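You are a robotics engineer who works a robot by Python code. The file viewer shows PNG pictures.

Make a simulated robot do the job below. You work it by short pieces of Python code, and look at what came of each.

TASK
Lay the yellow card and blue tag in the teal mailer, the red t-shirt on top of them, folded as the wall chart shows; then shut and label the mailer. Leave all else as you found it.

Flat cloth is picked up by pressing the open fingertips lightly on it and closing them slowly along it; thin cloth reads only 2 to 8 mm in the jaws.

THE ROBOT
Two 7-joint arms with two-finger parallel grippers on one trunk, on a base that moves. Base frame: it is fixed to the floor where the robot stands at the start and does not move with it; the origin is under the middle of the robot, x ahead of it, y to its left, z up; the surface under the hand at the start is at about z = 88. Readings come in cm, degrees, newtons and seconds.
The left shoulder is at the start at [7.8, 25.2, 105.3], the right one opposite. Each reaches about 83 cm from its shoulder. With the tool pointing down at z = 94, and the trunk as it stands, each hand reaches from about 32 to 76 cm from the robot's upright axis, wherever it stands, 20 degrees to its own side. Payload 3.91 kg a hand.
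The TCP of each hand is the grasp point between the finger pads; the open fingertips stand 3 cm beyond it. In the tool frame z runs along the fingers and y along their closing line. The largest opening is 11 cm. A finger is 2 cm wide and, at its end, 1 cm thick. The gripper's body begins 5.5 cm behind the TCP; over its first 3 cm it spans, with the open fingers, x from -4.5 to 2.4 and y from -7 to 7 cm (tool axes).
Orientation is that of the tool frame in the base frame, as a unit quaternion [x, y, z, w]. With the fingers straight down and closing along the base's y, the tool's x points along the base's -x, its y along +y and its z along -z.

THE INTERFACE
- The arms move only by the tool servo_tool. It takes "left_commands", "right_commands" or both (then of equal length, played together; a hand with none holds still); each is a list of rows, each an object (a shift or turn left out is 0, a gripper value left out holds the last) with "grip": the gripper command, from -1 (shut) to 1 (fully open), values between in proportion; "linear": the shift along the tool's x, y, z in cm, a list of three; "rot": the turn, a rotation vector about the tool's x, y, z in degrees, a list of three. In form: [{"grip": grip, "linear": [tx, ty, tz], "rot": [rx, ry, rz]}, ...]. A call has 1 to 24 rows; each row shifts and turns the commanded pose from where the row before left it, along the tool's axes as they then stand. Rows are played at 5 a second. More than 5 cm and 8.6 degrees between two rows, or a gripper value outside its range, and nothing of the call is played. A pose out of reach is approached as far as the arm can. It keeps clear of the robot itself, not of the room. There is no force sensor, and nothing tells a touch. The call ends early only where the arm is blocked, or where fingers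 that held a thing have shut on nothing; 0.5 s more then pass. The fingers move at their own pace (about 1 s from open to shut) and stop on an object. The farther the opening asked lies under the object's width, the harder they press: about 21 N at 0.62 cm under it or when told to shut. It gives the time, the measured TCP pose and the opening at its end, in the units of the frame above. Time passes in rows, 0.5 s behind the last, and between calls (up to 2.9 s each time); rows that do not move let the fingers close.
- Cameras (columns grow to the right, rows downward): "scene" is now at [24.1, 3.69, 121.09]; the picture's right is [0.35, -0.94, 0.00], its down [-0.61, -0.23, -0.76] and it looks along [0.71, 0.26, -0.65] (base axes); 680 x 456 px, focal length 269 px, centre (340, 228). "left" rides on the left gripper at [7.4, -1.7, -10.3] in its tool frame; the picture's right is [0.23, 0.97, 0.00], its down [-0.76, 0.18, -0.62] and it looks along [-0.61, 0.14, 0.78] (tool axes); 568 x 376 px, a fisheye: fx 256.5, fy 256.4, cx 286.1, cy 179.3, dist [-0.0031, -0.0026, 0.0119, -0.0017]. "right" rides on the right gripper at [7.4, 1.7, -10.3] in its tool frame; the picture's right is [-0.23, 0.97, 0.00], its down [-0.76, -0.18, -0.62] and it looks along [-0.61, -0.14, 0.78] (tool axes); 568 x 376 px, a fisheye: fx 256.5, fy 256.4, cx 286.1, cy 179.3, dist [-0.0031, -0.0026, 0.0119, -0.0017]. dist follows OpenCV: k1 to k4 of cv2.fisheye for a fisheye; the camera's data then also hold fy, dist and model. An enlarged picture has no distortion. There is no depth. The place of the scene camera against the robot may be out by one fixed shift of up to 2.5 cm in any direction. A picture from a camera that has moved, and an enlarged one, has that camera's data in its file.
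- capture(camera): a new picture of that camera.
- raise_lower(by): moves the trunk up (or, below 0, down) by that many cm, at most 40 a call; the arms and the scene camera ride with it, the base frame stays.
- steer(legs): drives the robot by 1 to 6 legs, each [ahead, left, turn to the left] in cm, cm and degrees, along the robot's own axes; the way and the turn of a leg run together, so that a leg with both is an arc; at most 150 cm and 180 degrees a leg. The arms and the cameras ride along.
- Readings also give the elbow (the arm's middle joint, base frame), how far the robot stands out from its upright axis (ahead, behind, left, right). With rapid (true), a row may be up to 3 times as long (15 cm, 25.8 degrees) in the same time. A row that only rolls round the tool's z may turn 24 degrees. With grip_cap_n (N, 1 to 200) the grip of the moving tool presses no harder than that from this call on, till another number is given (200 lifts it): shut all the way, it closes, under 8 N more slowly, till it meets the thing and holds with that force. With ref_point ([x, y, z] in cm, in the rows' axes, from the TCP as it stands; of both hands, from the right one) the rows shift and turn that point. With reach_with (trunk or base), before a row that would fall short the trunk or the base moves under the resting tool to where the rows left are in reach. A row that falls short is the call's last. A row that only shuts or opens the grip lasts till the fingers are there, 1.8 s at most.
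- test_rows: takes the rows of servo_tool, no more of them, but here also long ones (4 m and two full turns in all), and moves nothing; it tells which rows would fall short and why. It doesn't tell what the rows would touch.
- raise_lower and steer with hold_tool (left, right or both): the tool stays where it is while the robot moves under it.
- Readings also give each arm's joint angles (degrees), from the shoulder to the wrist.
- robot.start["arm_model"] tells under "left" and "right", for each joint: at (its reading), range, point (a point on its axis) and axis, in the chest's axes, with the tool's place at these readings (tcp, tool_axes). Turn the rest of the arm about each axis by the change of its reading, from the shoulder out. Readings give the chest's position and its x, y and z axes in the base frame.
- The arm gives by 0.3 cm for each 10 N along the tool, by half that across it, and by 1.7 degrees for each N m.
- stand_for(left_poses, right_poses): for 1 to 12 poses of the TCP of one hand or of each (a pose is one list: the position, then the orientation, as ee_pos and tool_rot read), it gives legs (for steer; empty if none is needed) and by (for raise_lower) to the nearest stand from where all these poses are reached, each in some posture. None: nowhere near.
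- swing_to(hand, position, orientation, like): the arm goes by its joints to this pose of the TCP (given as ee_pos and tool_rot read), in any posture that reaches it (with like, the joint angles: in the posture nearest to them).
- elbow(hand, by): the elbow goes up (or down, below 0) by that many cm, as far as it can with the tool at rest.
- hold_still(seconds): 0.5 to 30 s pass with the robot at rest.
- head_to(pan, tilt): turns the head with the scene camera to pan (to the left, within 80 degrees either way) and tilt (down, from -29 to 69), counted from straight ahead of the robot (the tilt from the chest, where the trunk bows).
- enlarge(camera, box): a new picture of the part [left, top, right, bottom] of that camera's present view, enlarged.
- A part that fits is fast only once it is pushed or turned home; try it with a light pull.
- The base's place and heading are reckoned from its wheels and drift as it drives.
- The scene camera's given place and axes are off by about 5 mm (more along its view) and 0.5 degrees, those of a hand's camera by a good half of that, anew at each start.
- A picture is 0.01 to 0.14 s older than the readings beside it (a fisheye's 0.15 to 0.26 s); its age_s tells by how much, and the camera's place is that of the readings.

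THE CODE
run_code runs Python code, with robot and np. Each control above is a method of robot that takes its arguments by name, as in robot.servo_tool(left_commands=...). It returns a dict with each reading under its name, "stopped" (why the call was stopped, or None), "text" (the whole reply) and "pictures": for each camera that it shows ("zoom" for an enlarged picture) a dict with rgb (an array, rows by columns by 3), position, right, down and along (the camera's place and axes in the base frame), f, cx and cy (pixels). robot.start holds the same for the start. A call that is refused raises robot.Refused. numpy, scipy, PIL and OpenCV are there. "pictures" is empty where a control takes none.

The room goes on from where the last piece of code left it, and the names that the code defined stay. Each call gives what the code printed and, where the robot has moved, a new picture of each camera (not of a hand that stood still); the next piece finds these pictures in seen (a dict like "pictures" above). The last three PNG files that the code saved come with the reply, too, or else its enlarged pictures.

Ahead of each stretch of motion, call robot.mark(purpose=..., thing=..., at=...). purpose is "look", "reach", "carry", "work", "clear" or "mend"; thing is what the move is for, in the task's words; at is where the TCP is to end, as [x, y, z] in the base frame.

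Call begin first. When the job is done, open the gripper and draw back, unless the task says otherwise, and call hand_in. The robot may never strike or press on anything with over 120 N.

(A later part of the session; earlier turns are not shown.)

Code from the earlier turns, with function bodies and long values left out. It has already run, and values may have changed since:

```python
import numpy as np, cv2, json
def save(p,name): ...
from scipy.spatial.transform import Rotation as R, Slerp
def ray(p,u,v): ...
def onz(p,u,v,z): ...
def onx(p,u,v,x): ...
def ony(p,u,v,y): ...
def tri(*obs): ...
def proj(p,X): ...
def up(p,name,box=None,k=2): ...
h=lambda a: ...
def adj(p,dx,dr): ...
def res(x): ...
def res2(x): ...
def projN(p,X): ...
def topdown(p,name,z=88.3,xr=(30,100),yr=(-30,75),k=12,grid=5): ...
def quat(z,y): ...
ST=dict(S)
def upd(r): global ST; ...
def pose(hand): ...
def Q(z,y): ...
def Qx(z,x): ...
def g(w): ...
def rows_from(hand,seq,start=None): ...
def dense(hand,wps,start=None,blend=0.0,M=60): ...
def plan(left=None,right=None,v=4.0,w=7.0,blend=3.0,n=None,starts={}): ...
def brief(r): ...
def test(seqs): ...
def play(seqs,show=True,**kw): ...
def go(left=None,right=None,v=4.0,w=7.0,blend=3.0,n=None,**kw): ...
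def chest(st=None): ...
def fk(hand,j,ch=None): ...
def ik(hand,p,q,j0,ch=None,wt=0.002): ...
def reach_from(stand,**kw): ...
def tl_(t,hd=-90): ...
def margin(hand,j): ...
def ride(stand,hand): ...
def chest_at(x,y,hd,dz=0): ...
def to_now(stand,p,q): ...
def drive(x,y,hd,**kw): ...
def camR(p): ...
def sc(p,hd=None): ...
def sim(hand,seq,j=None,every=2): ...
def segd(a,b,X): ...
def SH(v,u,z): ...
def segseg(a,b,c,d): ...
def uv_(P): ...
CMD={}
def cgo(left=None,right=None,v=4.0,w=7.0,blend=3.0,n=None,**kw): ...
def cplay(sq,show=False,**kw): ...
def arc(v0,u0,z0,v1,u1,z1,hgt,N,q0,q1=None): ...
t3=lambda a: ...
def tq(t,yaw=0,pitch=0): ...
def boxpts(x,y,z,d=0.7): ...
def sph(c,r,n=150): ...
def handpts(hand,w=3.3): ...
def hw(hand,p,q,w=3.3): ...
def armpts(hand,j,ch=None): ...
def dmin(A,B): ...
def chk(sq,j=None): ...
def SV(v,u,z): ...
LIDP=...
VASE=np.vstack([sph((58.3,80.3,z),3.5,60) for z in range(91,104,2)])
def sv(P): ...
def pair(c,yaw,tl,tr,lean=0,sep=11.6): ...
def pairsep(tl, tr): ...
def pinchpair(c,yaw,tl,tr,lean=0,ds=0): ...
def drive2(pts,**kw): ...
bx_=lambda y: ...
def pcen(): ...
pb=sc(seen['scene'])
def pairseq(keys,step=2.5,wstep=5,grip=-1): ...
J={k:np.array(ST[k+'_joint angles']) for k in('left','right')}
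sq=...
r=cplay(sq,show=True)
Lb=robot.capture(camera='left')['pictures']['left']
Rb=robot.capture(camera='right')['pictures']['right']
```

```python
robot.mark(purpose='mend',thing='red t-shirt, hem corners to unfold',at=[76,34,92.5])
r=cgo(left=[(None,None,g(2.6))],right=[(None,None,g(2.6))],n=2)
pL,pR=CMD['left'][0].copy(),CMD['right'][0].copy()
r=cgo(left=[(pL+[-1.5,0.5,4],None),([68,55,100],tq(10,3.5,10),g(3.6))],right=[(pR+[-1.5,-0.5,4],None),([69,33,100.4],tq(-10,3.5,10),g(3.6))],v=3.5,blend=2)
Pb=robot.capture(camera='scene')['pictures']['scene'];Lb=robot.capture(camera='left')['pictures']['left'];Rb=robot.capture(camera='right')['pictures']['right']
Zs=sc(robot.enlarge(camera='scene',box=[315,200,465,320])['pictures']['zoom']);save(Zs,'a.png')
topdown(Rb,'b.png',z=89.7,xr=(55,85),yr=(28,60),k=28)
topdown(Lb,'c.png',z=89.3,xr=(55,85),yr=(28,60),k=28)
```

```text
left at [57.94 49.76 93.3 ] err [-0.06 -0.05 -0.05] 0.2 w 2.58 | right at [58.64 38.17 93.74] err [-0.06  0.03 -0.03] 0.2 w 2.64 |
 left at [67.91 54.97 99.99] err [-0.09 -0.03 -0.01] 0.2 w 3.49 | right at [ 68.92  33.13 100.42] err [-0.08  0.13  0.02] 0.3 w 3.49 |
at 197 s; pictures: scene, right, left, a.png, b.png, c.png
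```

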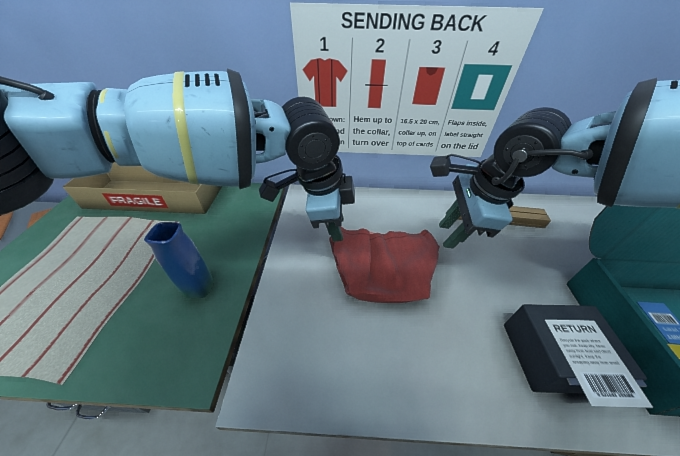

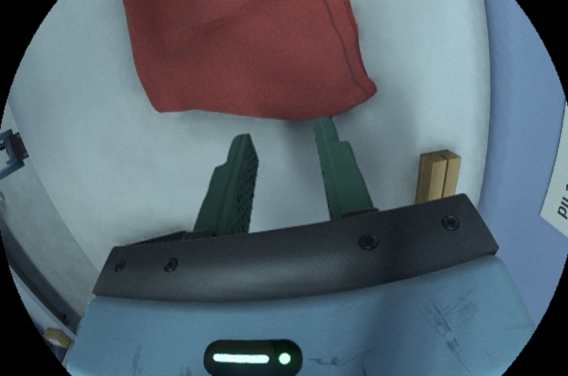

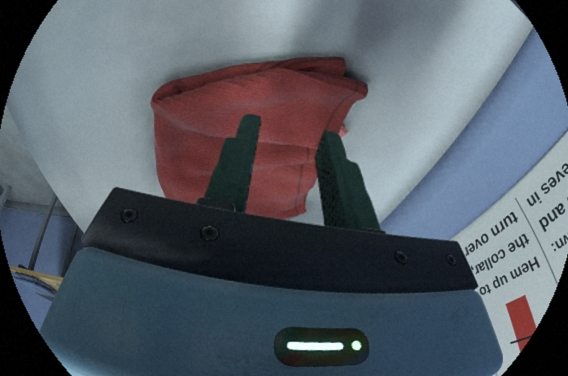

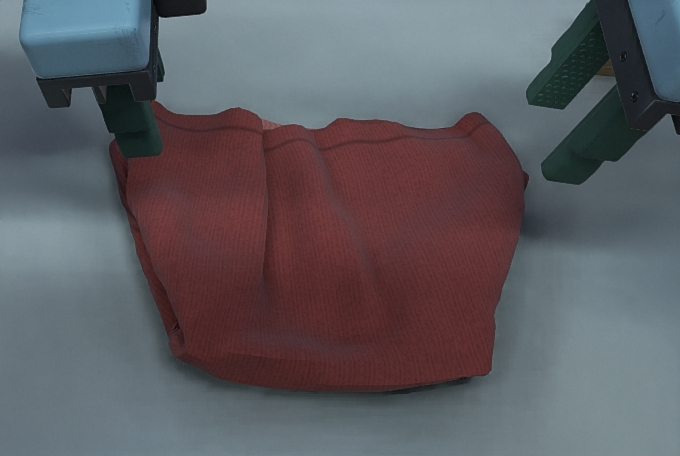

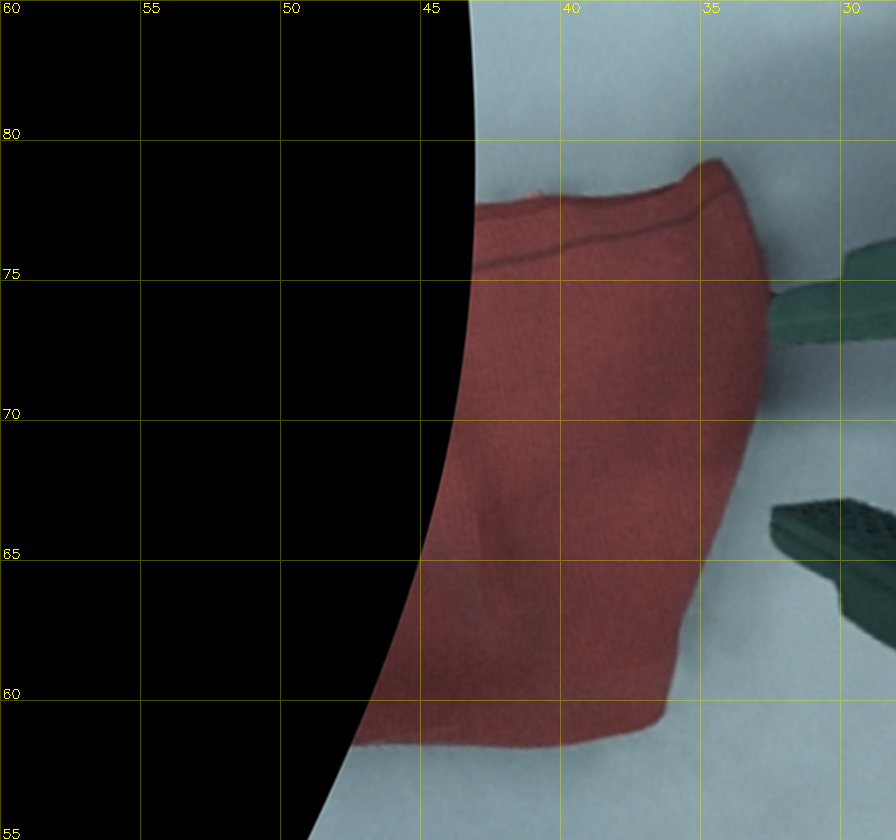

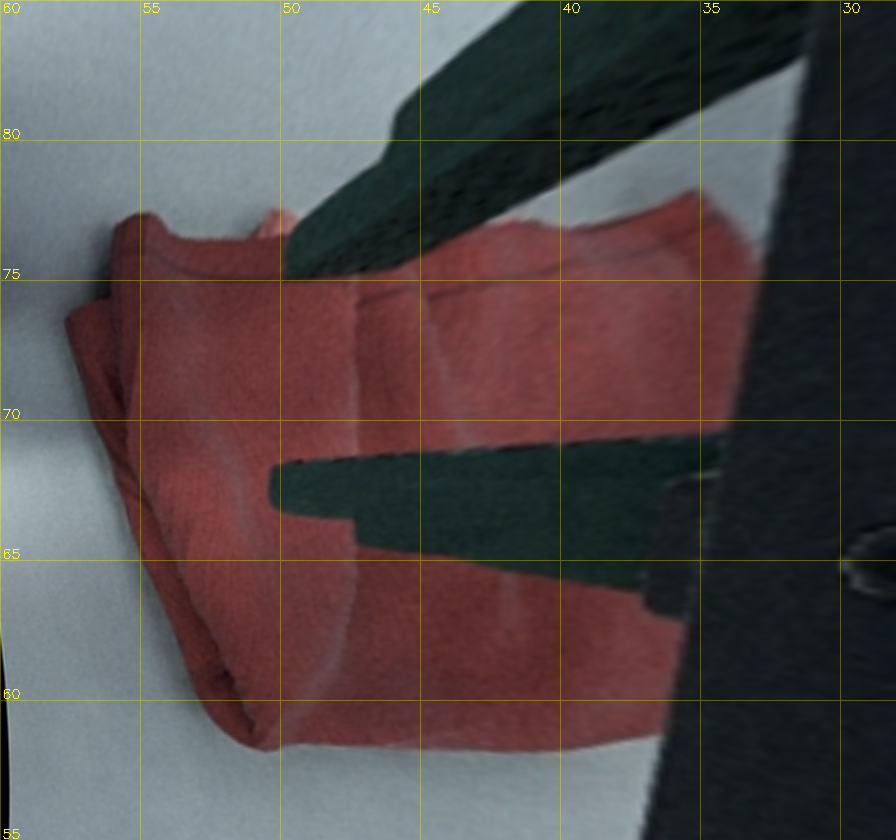

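```python
r=drive2([(18,49.2,1)])
gL=np.array([74.6,54.2,0]);gR=np.array([75.6,35.3,0])
qL=tq(4,2);qR=tq(-4,8)
sq=plan(left=[(gL+[0,0,96],qL,g(3.5))],right=[(gR+[0,0,96.4],qR,g(3.5))],v=2.5);test(sq)
r=cplay(sq,show=True)
print(dmin(armpts('right',ST['right_joint angles']),LIDP))
Lb=robot.capture(camera='left')['pictures']['left'];Rb=robot.capture(camera='right')['pictures']['right']
topdown(Rb,'b.png',z=89.9,xr=(65,85),yr=(28,48),k=40)
topdown(Lb,'c.png',z=89.4,xr=(65,85),yr=(42,62),k=40)
```

```text
t 198.3 stopped None
  left [73.14, 54.85, 100.07] [0.687, 0.716, 0.005, 0.125] w 3.49 elb [53.79, 83.81, 123.93] j [118.7, 19.6, -104.6, 86.6, 93.2, -65.8, -21.8]
  right [74.04, 32.89, 100.56] [0.675, 0.728, 0.124, -0.004] w 3.49 elb [50.69, 7.8, 127.51] j [128.6, 35.3, -118.7, 92.6, -75.7, 58.1, -41.7]
  base [17.57, 49.69, 1.3] chest [20.34, 49.55, 120.37]
TEST 4 rows: every row is in reach
 left at [74.61 54.16 96.01] err [ 0.01 -0.04  0.01] 0.1 w 3.49 | right at [75.65 35.31 96.34] err [ 0.05  0.01 -0.06] 0.2 w 3.49 |
t 199.6 stopped None
  left [74.61, 54.16, 96.01] [0.694, 0.719, -0.025, 0.025] w 3.49 elb [55.11, 78.71, 120.79] j [113.1, 10.6, -104.4, 68.4, 100.3, -75.0, -33.0]
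  right [75.65, 35.31, 96.34] [0.657, 0.753, 0.022, -0.027] w 3.49 elb [54.21, 14.1, 124.69] j [121.7, 23.5, -118.0, 76.2, -69.9, 68.1, -50.8]
  base [17.59, 49.69, 1.3] chest [20.49, 49.56, 120.39]
6.427002257312528
at 200 s; pictures: scene, right, left, b.png, c.png
```

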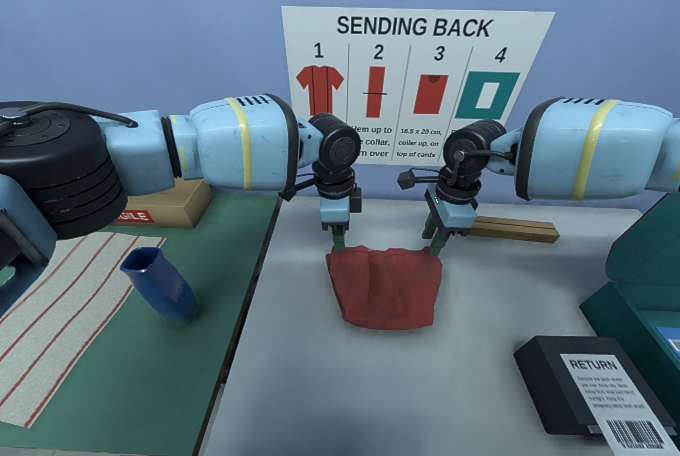

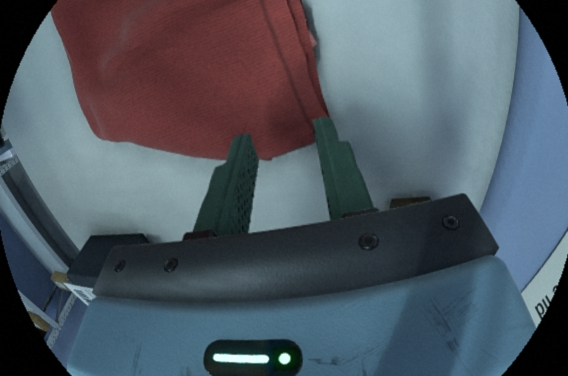

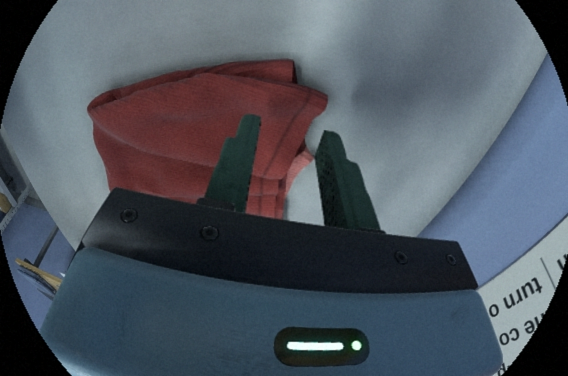

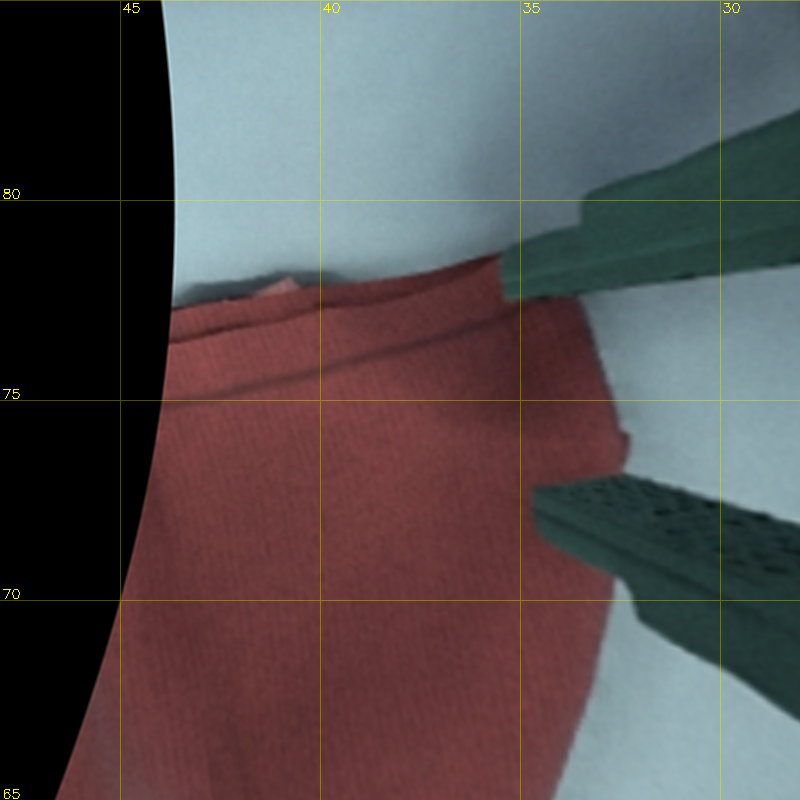

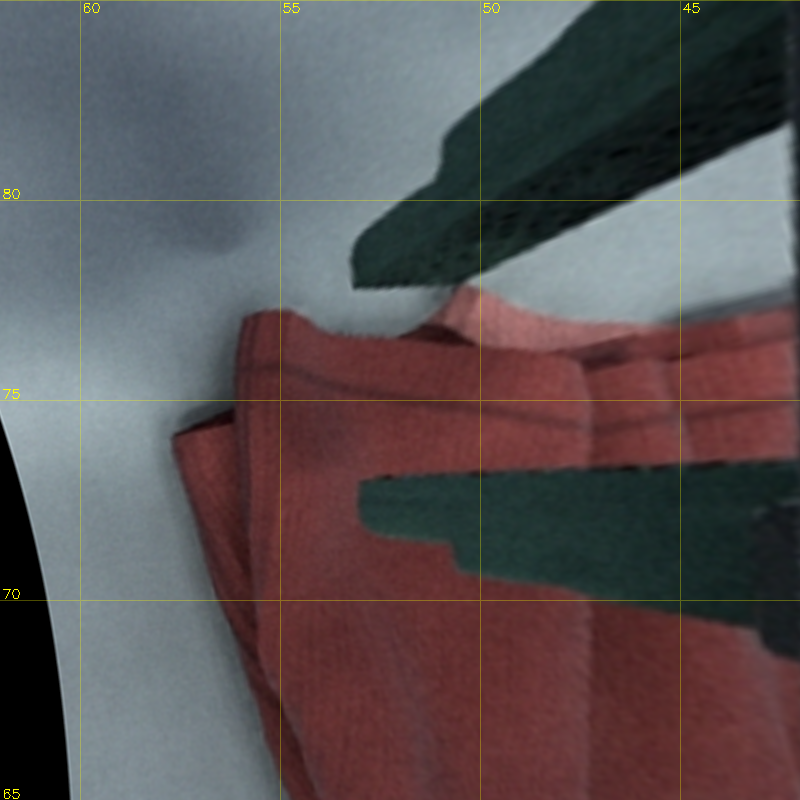

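```python
gL=np.array([73.9,54.2,0]);gR=np.array([75.2,35.3,0]);qL=tq(4,2,-4);qR=tq(-4,8,-5)
r=cgo(left=[(gL+[0,0,92.2],qL)],right=[(gR+[0,0,92.6],qR)],v=2)
r=cgo(left=[(gL+[0,0,91.7],qL)],right=[(gR+[0,0,92.05],qR)],n=1)
ZL=robot.enlarge(camera='left',box=[200,40,400,240])['pictures']['zoom'];ZR=robot.enlarge(camera='right',box=[190,40,390,240])['pictures']['zoom']
```

```text
left at [73.92 54.19 92.15] err [ 0.02 -0.01 -0.05] 0.2 w 3.49 | right at [75.22 35.31 92.49] err [ 0.02  0.01 -0.11] 0.2 w 3.49 |
 left at [73.96 54.21 91.69] err [ 0.06  0.01 -0.01] 0.2 w 3.49 | right at [75.26 35.29 92.05] err [ 0.06 -0.01  0.  ] 0.2 w 3.49 |
at 201 s; pictures: scene, right, left, 409_zoom.png, 410_zoom.png
```

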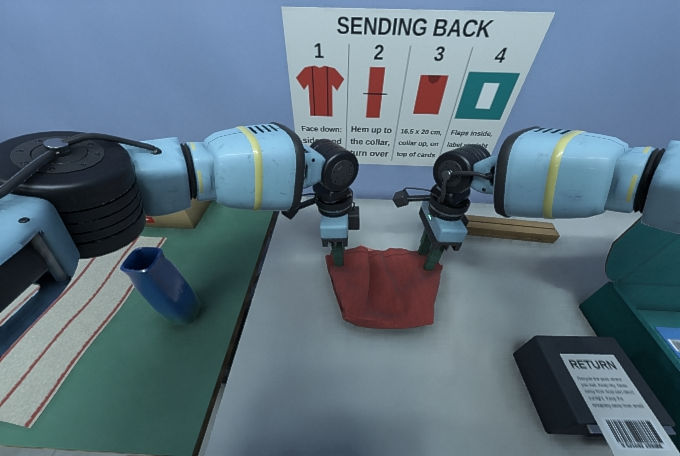

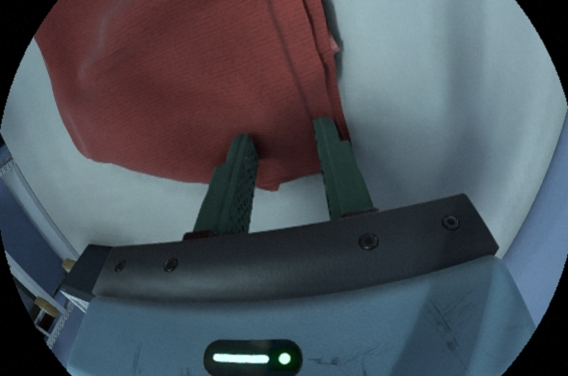

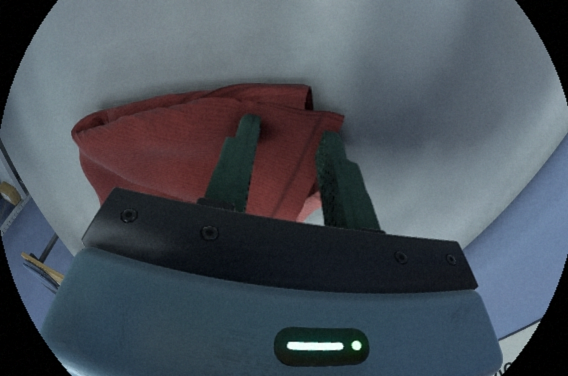

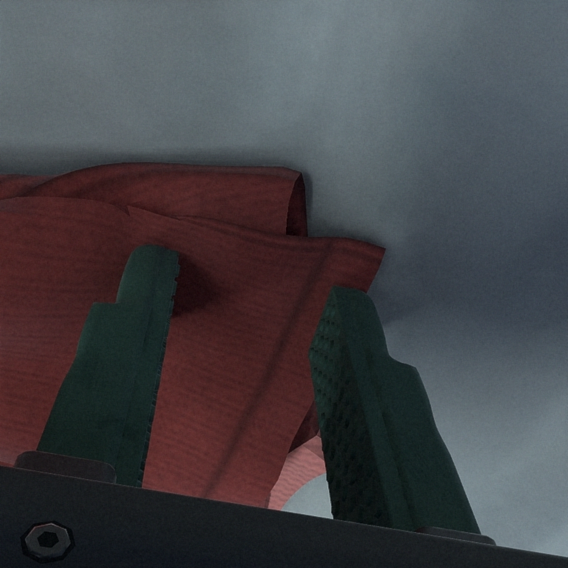

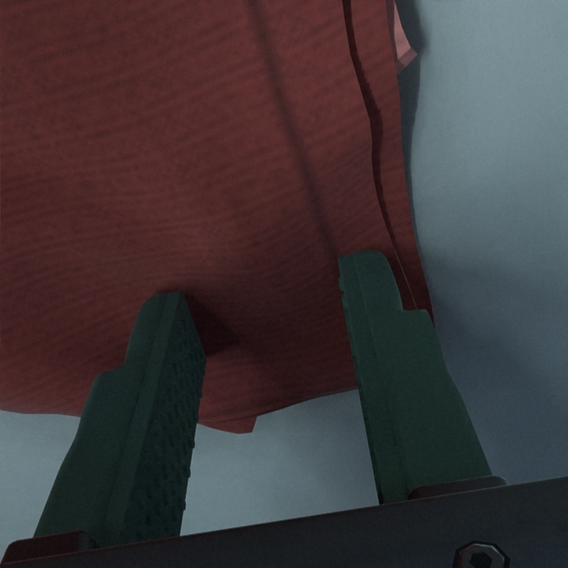

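```python
eL=R.from_euler('z',2,degrees=True).apply([1,0,0]);eR=R.from_euler('z',8,degrees=True).apply([1,0,0])
sq={'left':[],'right':[]}
for i,w_ in enumerate([3.5,3.1,2.7,2.3,1.9,1.4,0.0,0.0,0.0]):
    we=max(w_,0.6)
    sq['left'].append((gL-eL*(3.5-we)/2+[0,0,91.48],qL,g(w_)))
    sq['right'].append((gR-eR*(3.5-we)/2+[0,0,91.92],qR,g(w_)))
r=cplay(sq,grip_cap_n=25)
pL,pR=CMD['left'][0].copy(),CMD['right'][0].copy()
if min(r['left_grip_width'],r['right_grip_width'])>0.2:
    r=cgo(left=[(pL+[-0.7,0,2.5],None),(pL+[-4,0.5,6],tq(4,3.5))],right=[(pR+[-0.7,0,2.5],None),(pR+[-4,-1,6],tq(-4,3.5))],v=1.5,blend=1)
Zs=sc(robot.enlarge(camera='scene',box=[300,210,470,340])['pictures']['zoom'])
```

```text
left at [72.58 54.14 91.53] err [ 0.13 -0.01  0.05] 0.3 w 0.77 | right at [73.9  35.13 91.9 ] err [ 0.14  0.03 -0.02] 0.2 w 0.29 |
 left at [68.53 54.59 97.47] err [ 0.08 -0.06 -0.01] 0.2 w 0.75 | right at [69.85 34.08 97.9 ] err [ 0.09 -0.02 -0.02] 0.2 w 0.27 |
at 205 s; pictures: scene, right, left, 414_zoom.png
```

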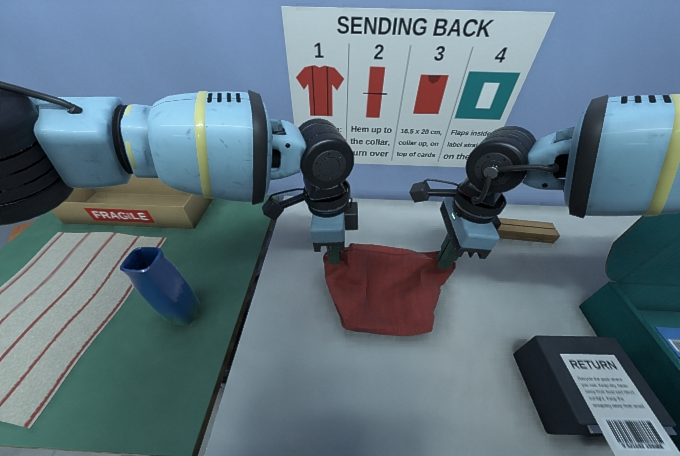

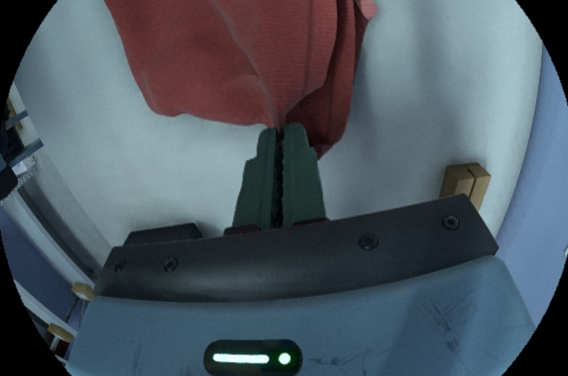

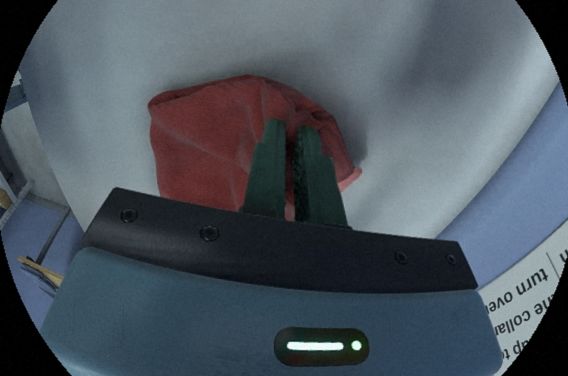

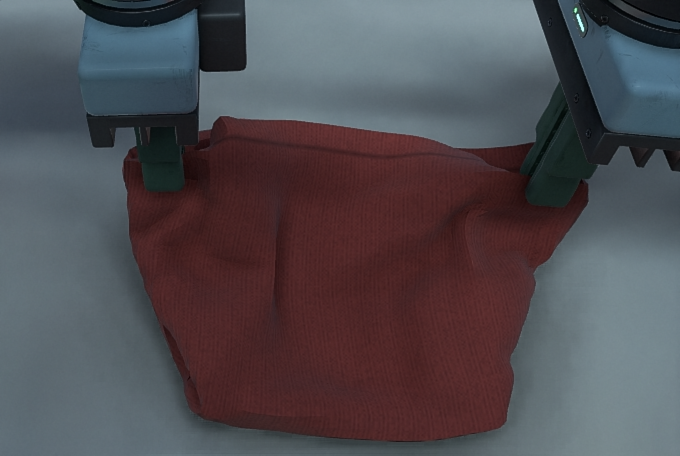

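```python
ZL=robot.enlarge(camera='left',box=[200,50,380,230])['pictures']['zoom'];ZR=robot.enlarge(camera='right',box=[210,0,410,200])['pictures']['zoom']
```

```text
at 205 s; pictures: 416_zoom.png, 417_zoom.png
```

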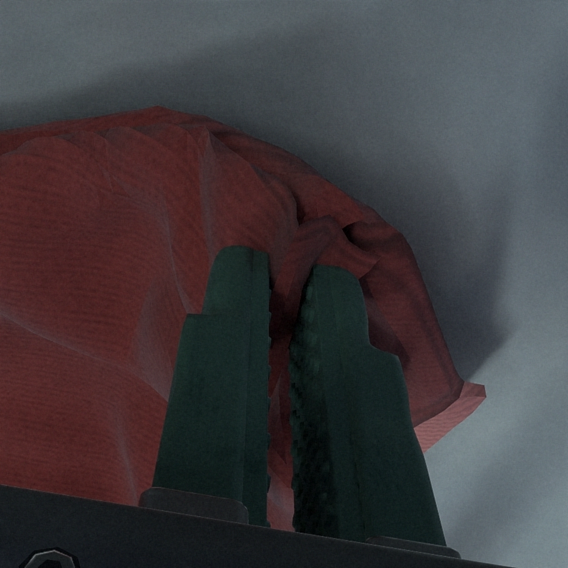

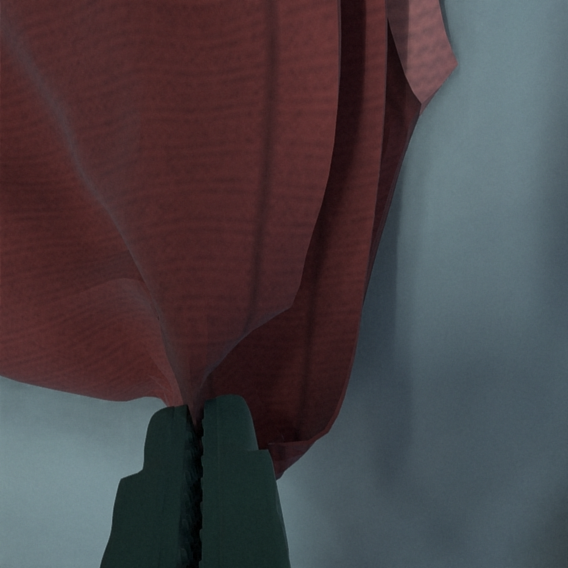

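```python
r=cgo(left=[(pL+[0.3,0.3,2.5],tq(4,2)),(pL+[1.2,0.3,0.6],None)],right=[(pR+[-1.5,-0.3,3.5],None),(pR+[-1,0,3],None)],v=1.8,blend=1)
r=cgo(left=[(None,None,g(3.6))],n=3)
r=cgo(left=[(pL+[0.5,0.3,5],None,g(2.7))],v=2.5)
Lb=robot.capture(camera='left')['pictures']['left']
ZL=robot.enlarge(camera='left',box=[170,30,370,230])['pictures']['zoom'];save(ZL,'a.png')
Zs=sc(robot.enlarge(camera='scene',box=[300,210,470,340])['pictures']['zoom']);save(Zs,'b.png')
topdown(Lb,'c.png',z=89.6,xr=(62,82),yr=(42,62),k=40)
```

```text
left at [73.72 54.39 92.06] err [ 0.07 -0.06 -0.02] 0.1 w 0.73 | right at [72.86 35.12 94.86] err [ 0.1   0.02 -0.06] 0.2 w 0.27 |
 left at [73.73 54.39 92.07] err [ 0.08 -0.06 -0.01] 0.1 w 3.6 |
 left at [73.11 54.43 96.46] err [ 0.16 -0.02 -0.02] 0.1 w 2.62 |
at 209 s; pictures: scene, right, left, a.png, b.png, c.png
```

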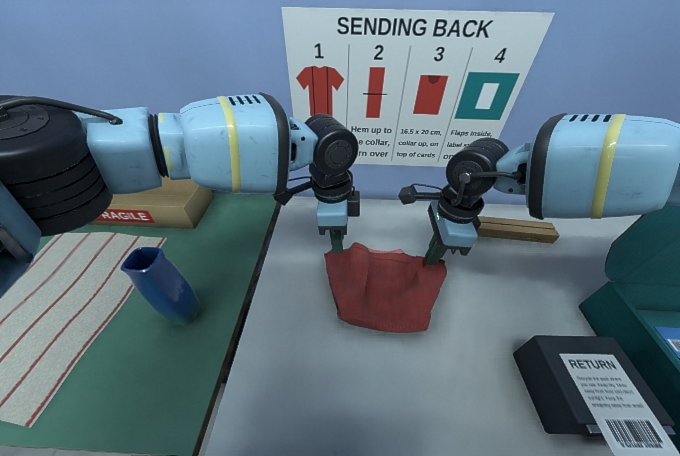

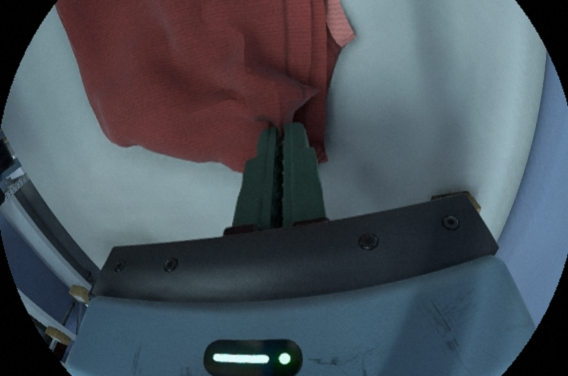

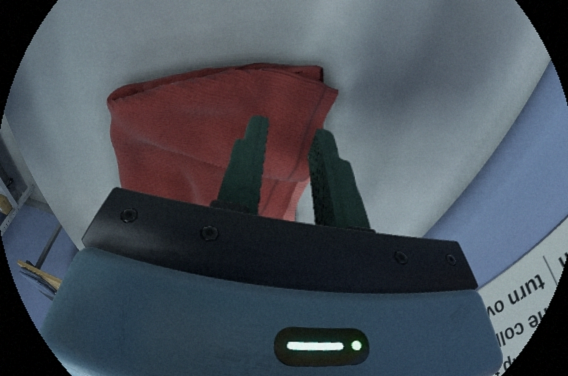

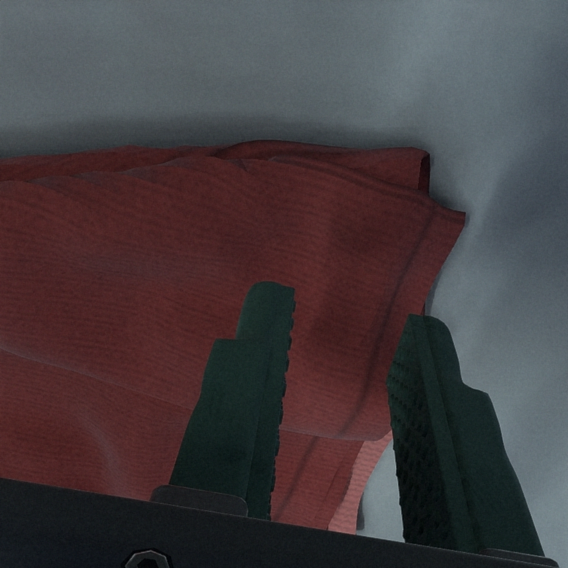

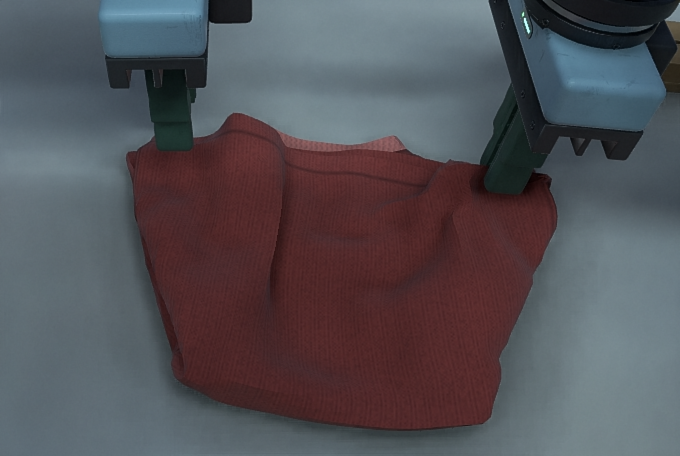

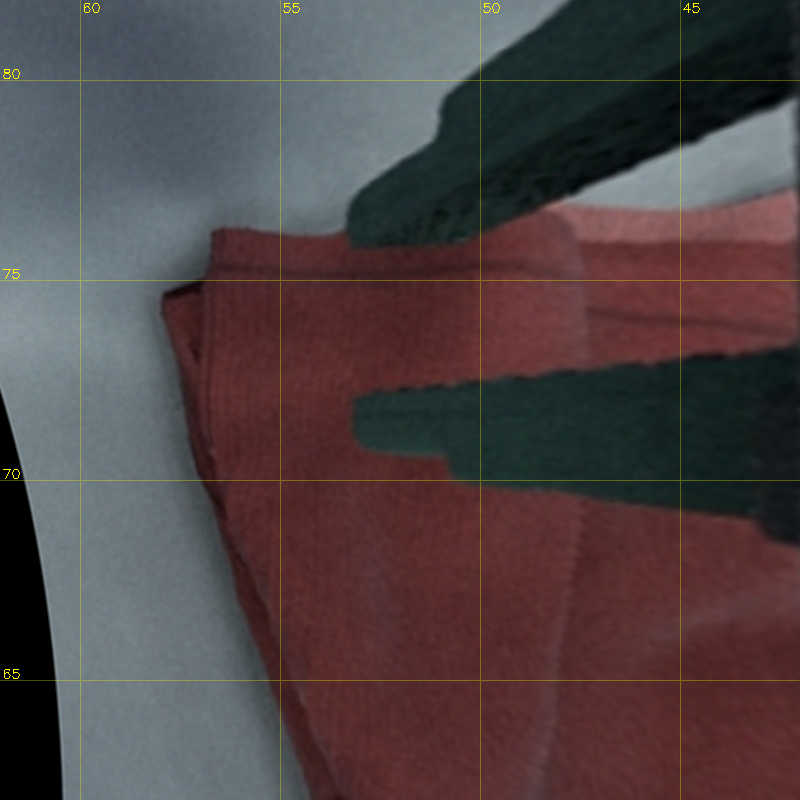

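```python
gL=np.array([73.7,54.6,0]);qL=tq(4,2,0)
r=cgo(left=[(gL+[0,0,91.8],qL,g(2.5))],v=2)
sq={'left':[(gL-eL*(2.5-max(w_,0.5))/2+[0,0,91.8],qL,g(w_)) for w_ in[2.1,1.7,1.3,0,0,0]]}
r=cplay(sq,grip_cap_n=25)
pL=CMD['left'][0].copy()
if r['left_grip_width']>0.15:
    r=cgo(left=[(pL+[-0.7,0,2.5],None),(pL+[-4,0.3,6],tq(4,3.5))],right=[(pR+[-2,-0.4,4],None),(pR+[-4,-0.8,6],tq(-4,3.5))],v=1.5,blend=1)
ZL=robot.enlarge(camera='left',box=[200,30,400,230])['pictures']['zoom']
```

```text
left at [73.82 54.54 91.86] err [ 0.12 -0.06  0.06] 0.2 w 2.52 |
 left at [72.8  54.5  91.82] err [ 0.1  -0.07  0.02] 0.2 w 0.71 |
 left at [68.85 54.86 97.81] err [ 0.15 -0.01  0.01] 0.1 w 0.7 | right at [69.9  34.3  97.84] err [ 0.14  0.   -0.08] 0.2 w 0.27 |
at 214 s; pictures: scene, right, left, 428_zoom.png
```

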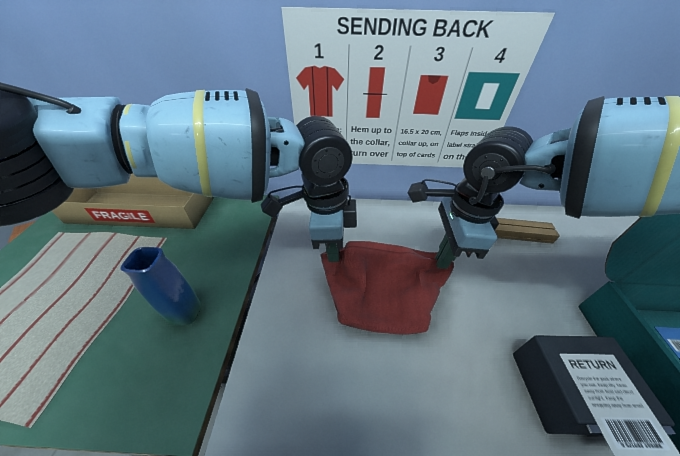

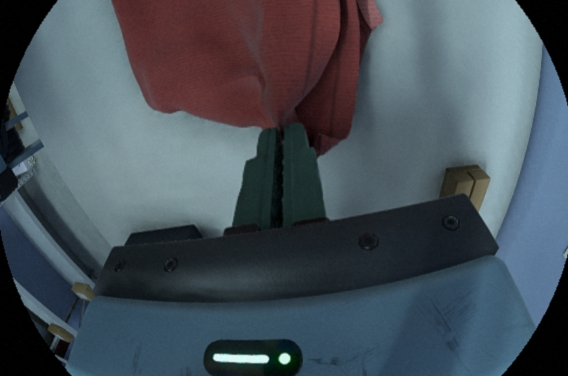

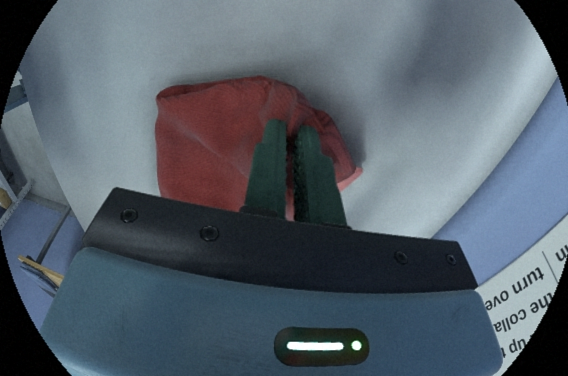

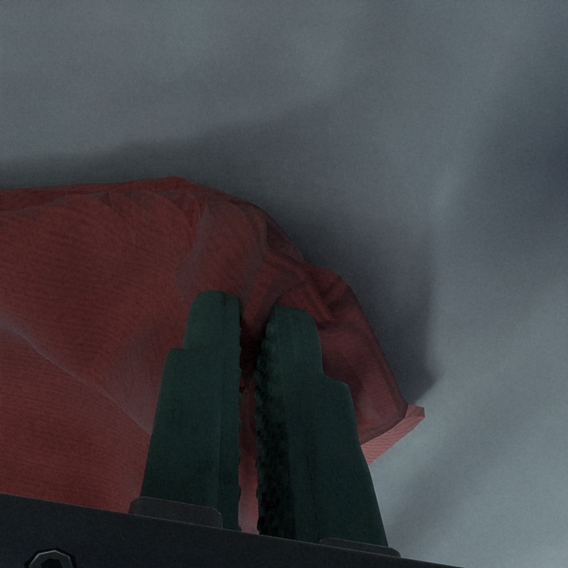

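```python
r=cgo(left=[(pL+[0.2,0,2.2],tq(4,2)),(pL+[0.9,-0.2,0.4],None)],right=[(pR+[-1.5,0.5,3],None),(pR+[-0.5,1.0,2.5],None)],v=1.8,blend=1)
r=cgo(left=[(None,None,g(3.2))],n=3)
qLu=R.from_euler('y',-8,degrees=True)*Q([0,0,-1],[0,1,0])
sq=plan(left=[(pL+[0.5,0,4.5],None,g(3.5)),([73.5,52,99],qLu,g(4.5))],v=2.5,w=8,blend=1.5,starts=CMD);chk(sq);test(sq)
r=cplay(sq)
Lb=robot.capture(camera='left')['pictures']['left']
ZL=robot.enlarge(camera='left',box=[170,30,390,250])['pictures']['zoom']
Zs=sc(robot.enlarge(camera='scene',box=[300,210,470,340])['pictures']['zoom'])
ZR=robot.enlarge(camera='right',box=[200,0,400,200])['pictures']['zoom']
```

```text
left at [73.67 54.34 92.18] err [ 0.07 -0.03 -0.02] 0.2 w 0.7 | right at [73.32 36.08 94.4 ] err [ 0.06 -0.02 -0.02] 0.2 w 0.27 |
 left at [73.68 54.36 92.16] err [ 0.08 -0.01 -0.04] 0.2 w 3.16 |
clear [4.9, 4.8, 4.7, 4.4, 4.0, 3.3, 2.5, 1.6, 0.7, 0.2, 0.2, 0.2, 0.2, 0.1]
{'left': array([ 121.,    8., -110.,   76.,   98.,  -72.,   65.]), 'right': array([ 121.,   25., -119.,   82.,  -73.,   65.,  -41.])}
TEST 14 rows: every row is in reach
 left at [73.63 51.96 98.97] err [ 0.13 -0.04 -0.03] 0.4 w 4.44 |
at 220 s; pictures: scene, right, left, 435_zoom.png, 436_zoom.png, 437_zoom.png
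```

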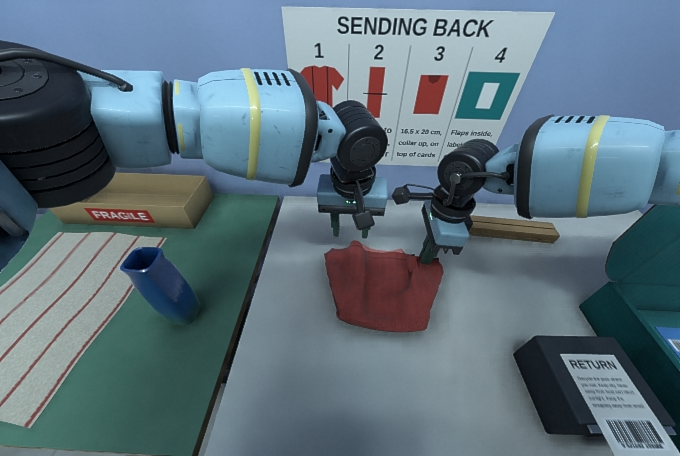

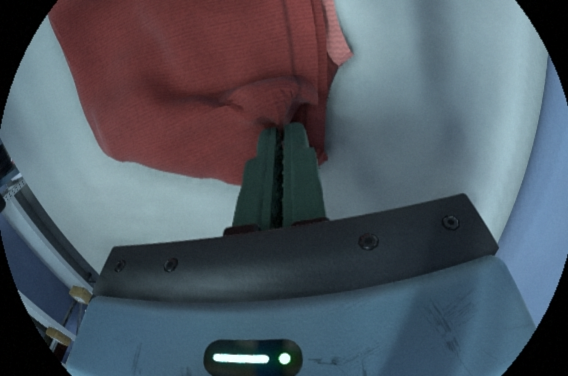

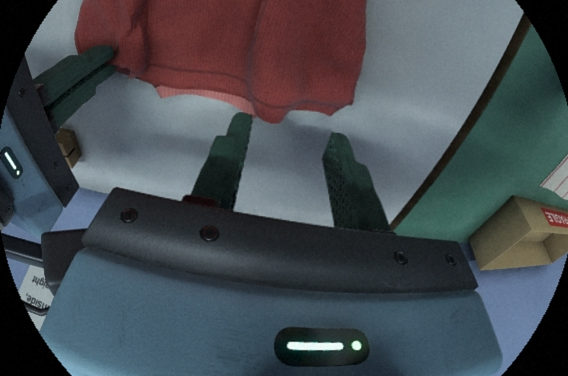

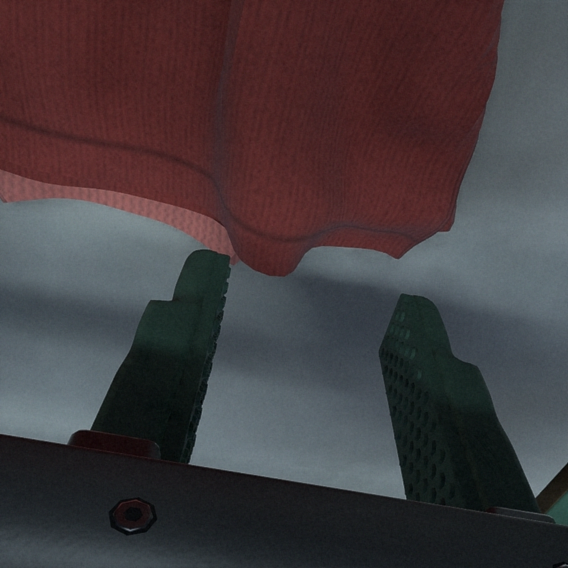

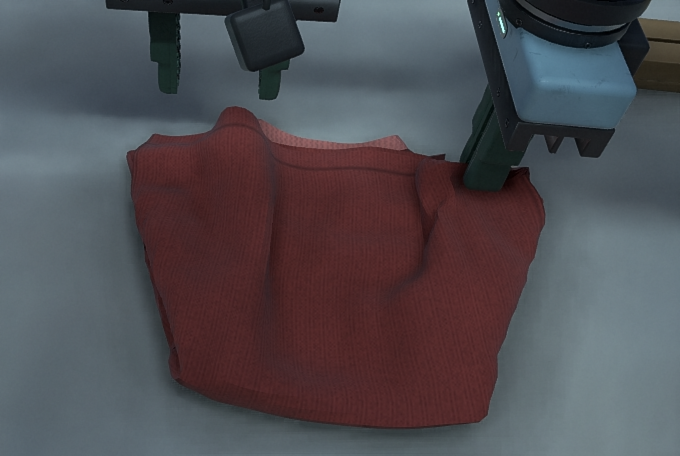

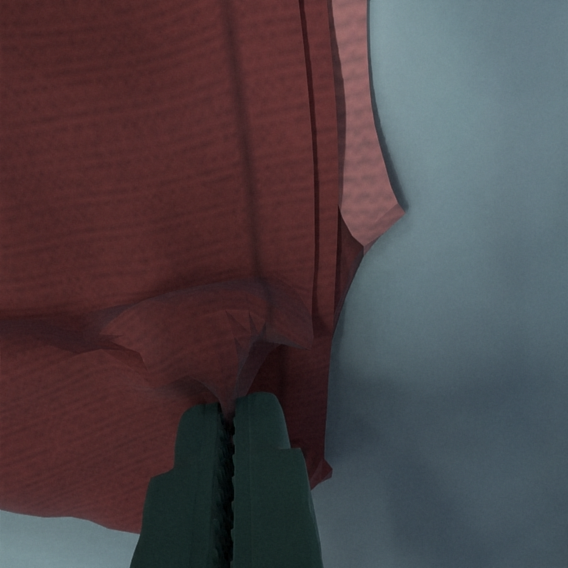

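```python
print('apex',tri((ZL,272,275),(Zs,235,107)),'corner',tri((ZL,398,259),(Zs,154,135)),'stitch apex',tri((ZL,272,240),(Zs,240,125)))
print(onz(ZL,215,180,89.3),onz(ZL,320,240,89.3))
```

```text
apex (array([75.04, 51.12, 93.38]), [0.05, 0.05]) corner (array([75.91, 56.15, 89.16]), [0.06, 0.06]) stitch apex (array([74.  , 50.82, 92.99]), [0.04, 0.04])
[74.32 48.58 89.3 ] [75.73 52.84 89.3 ]
at 220 s; pictures: none, as the robot has not moved
```

```python
qR=tq(-18,5)
pR2=CMD['right'][0]+[0,-1.2,-0.1]
sq=plan(left=[([73.6,51.2,97],qLu,g(4.5)),([73.6,51.0,93.9],qLu,g(4.5))],right=[(pR2,qR),(pR2,qR)],v=2,w=6,blend=1,starts=CMD);chk(sq);test(sq)
if dmin(hw('left',*sq['left'][-1][:2],4.5),hw('right',*sq['right'][-1][:2],0.4))>0.8:
    r=cplay(sq)
    r=cplay({'left':[(*CMD['left'],g(w_)) for w_ in[3.3,2.3,1.3,0,0]]},grip_cap_n=25)
    ZL=robot.enlarge(camera='left',box=[190,40,390,240])['pictures']['zoom']
```

```text
clear [0.1, 1.3, 2.5, 2.8, 3.1]
{'left': array([ 116.,    5., -112.,   73.,   95.,  -68.,   66.]), 'right': array([ 117.,   33., -115.,   84.,  -66.,   59.,  -53.])}
TEST 5 rows: every row is in reach
 left at [73.74 50.92 93.9 ] err [ 0.14 -0.08  0.  ] 0.3 w 4.44 | right at [73.4  34.88 94.3 ] err [ 0.14 -0.02 -0.02] 0.2 w 0.27 |
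 left at [73.73 50.91 93.9 ] err [ 0.13 -0.09  0.  ] 0.3 w 0.51 |
at 233 s; pictures: scene, right, left, 442_zoom.png
```

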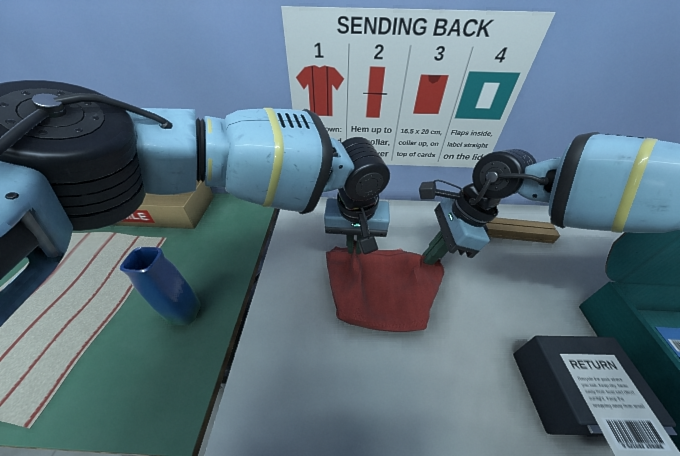

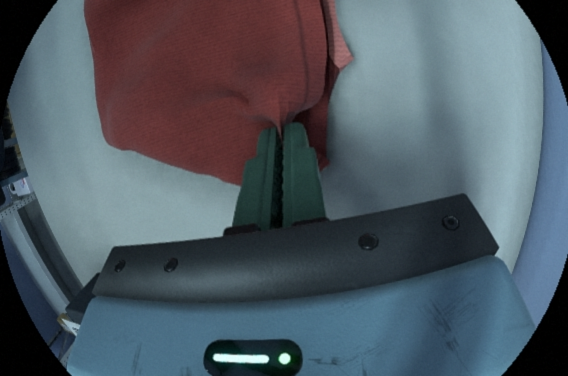

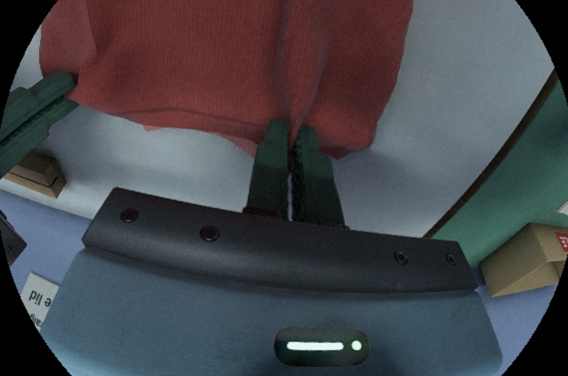

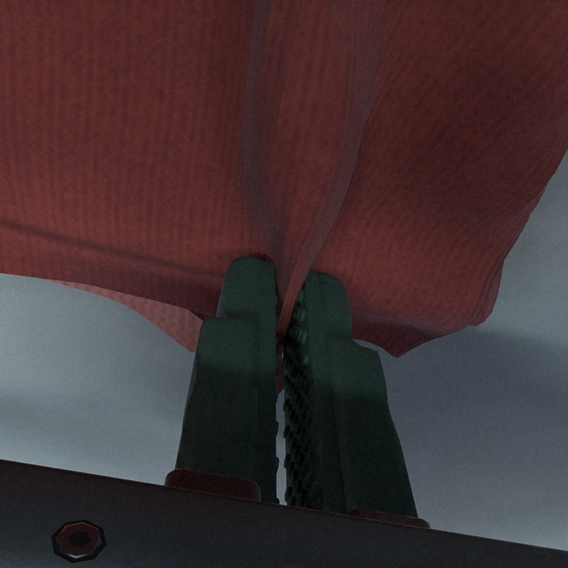

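```python
robot.mark(purpose='mend',thing='red t-shirt, unfold the hem half',at=[43,50.5,93.5])
r=cgo(left=[([71,51.5,98],qLu),([61,51.5,105.5],Q([0,0,-1],[0,1,0]))],right=[([71,34.7,97.5],None),([61.5,33.8,104.5],tq(-15,3.5))],v=2,blend=1.5)
Zs=sc(robot.enlarge(camera='scene',box=[280,180,490,350])['pictures']['zoom'])
```

```text
left at [ 61.11  51.49 105.56] err [ 0.11 -0.01  0.06] 0.5 w 0.51 | right at [ 61.66  33.81 104.47] err [ 0.16  0.01 -0.03] 0.3 w 0.27 |
at 237 s; pictures: scene, right, left, 445_zoom.png
```

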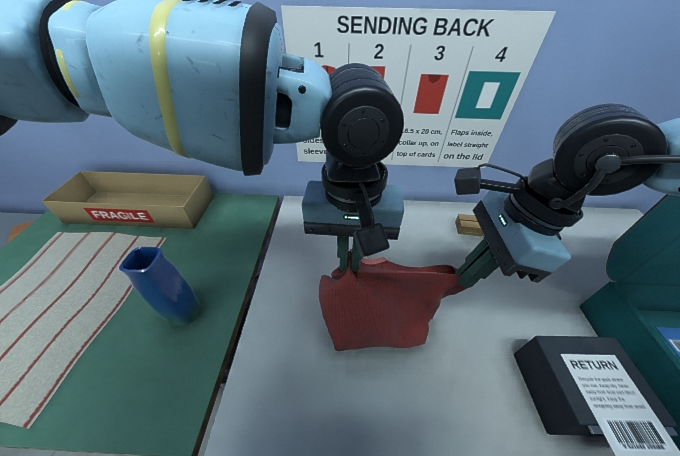

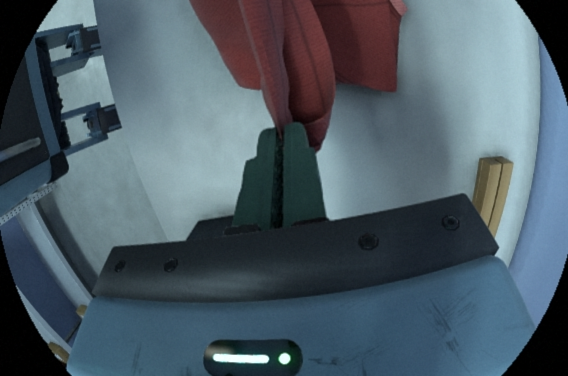

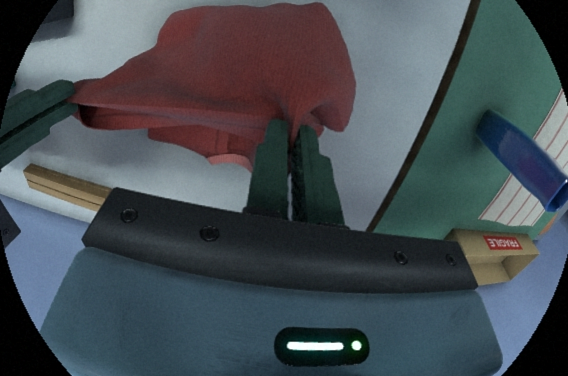

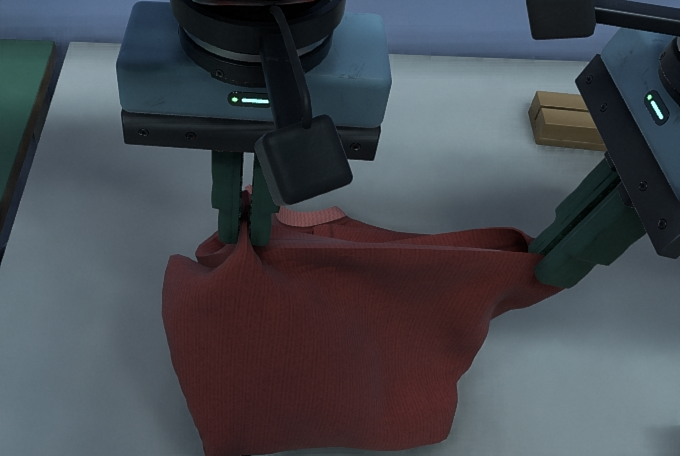

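```python
r=drive2([(9,49.5,1.5)])
sq=plan(left=[([46,50.8,99.5],Q([0,0,-1],[0,1,0])),([42.8,50.5,93.0],None)],right=[([46.8,33.5,99],tq(-15,3.5)),([43.8,33.2,92.8],None)],v=2,blend=2);test(sq)
r=cplay(sq)
Pb=robot.capture(camera='scene')['pictures']['scene']
Zs=sc(robot.enlarge(camera='scene',box=[270,170,500,400])['pictures']['zoom'])
```

```text
t 238.7 stopped None
  left [52.85, 51.5, 105.49] [-0.004, 1.0, 0.002, -0.003] w 0.51 elb [44.5, 80.48, 130.48] j [130.7, 13.9, -105.6, 99.4, 108.8, -77.3, 79.7]
  right [53.43, 33.82, 104.43] [0.677, 0.724, 0.089, -0.098] w 0.27 elb [38.39, 2.81, 129.11] j [135.1, 45.8, -115.3, 114.9, -68.6, 63.8, -31.6]
  base [9.71, 49.15, 1.3] chest [12.22, 49.44, 120.32]
TEST 10 rows: every row is in reach
 left at [42.68 50.43 93.14] err [-0.12 -0.07  0.14] 0.5 w 0.51 | right at [43.68 33.17 92.84] err [-0.12 -0.03  0.04] 0.3 w 0.27 |
at 242 s; pictures: scene, right, left, 451_zoom.png
```

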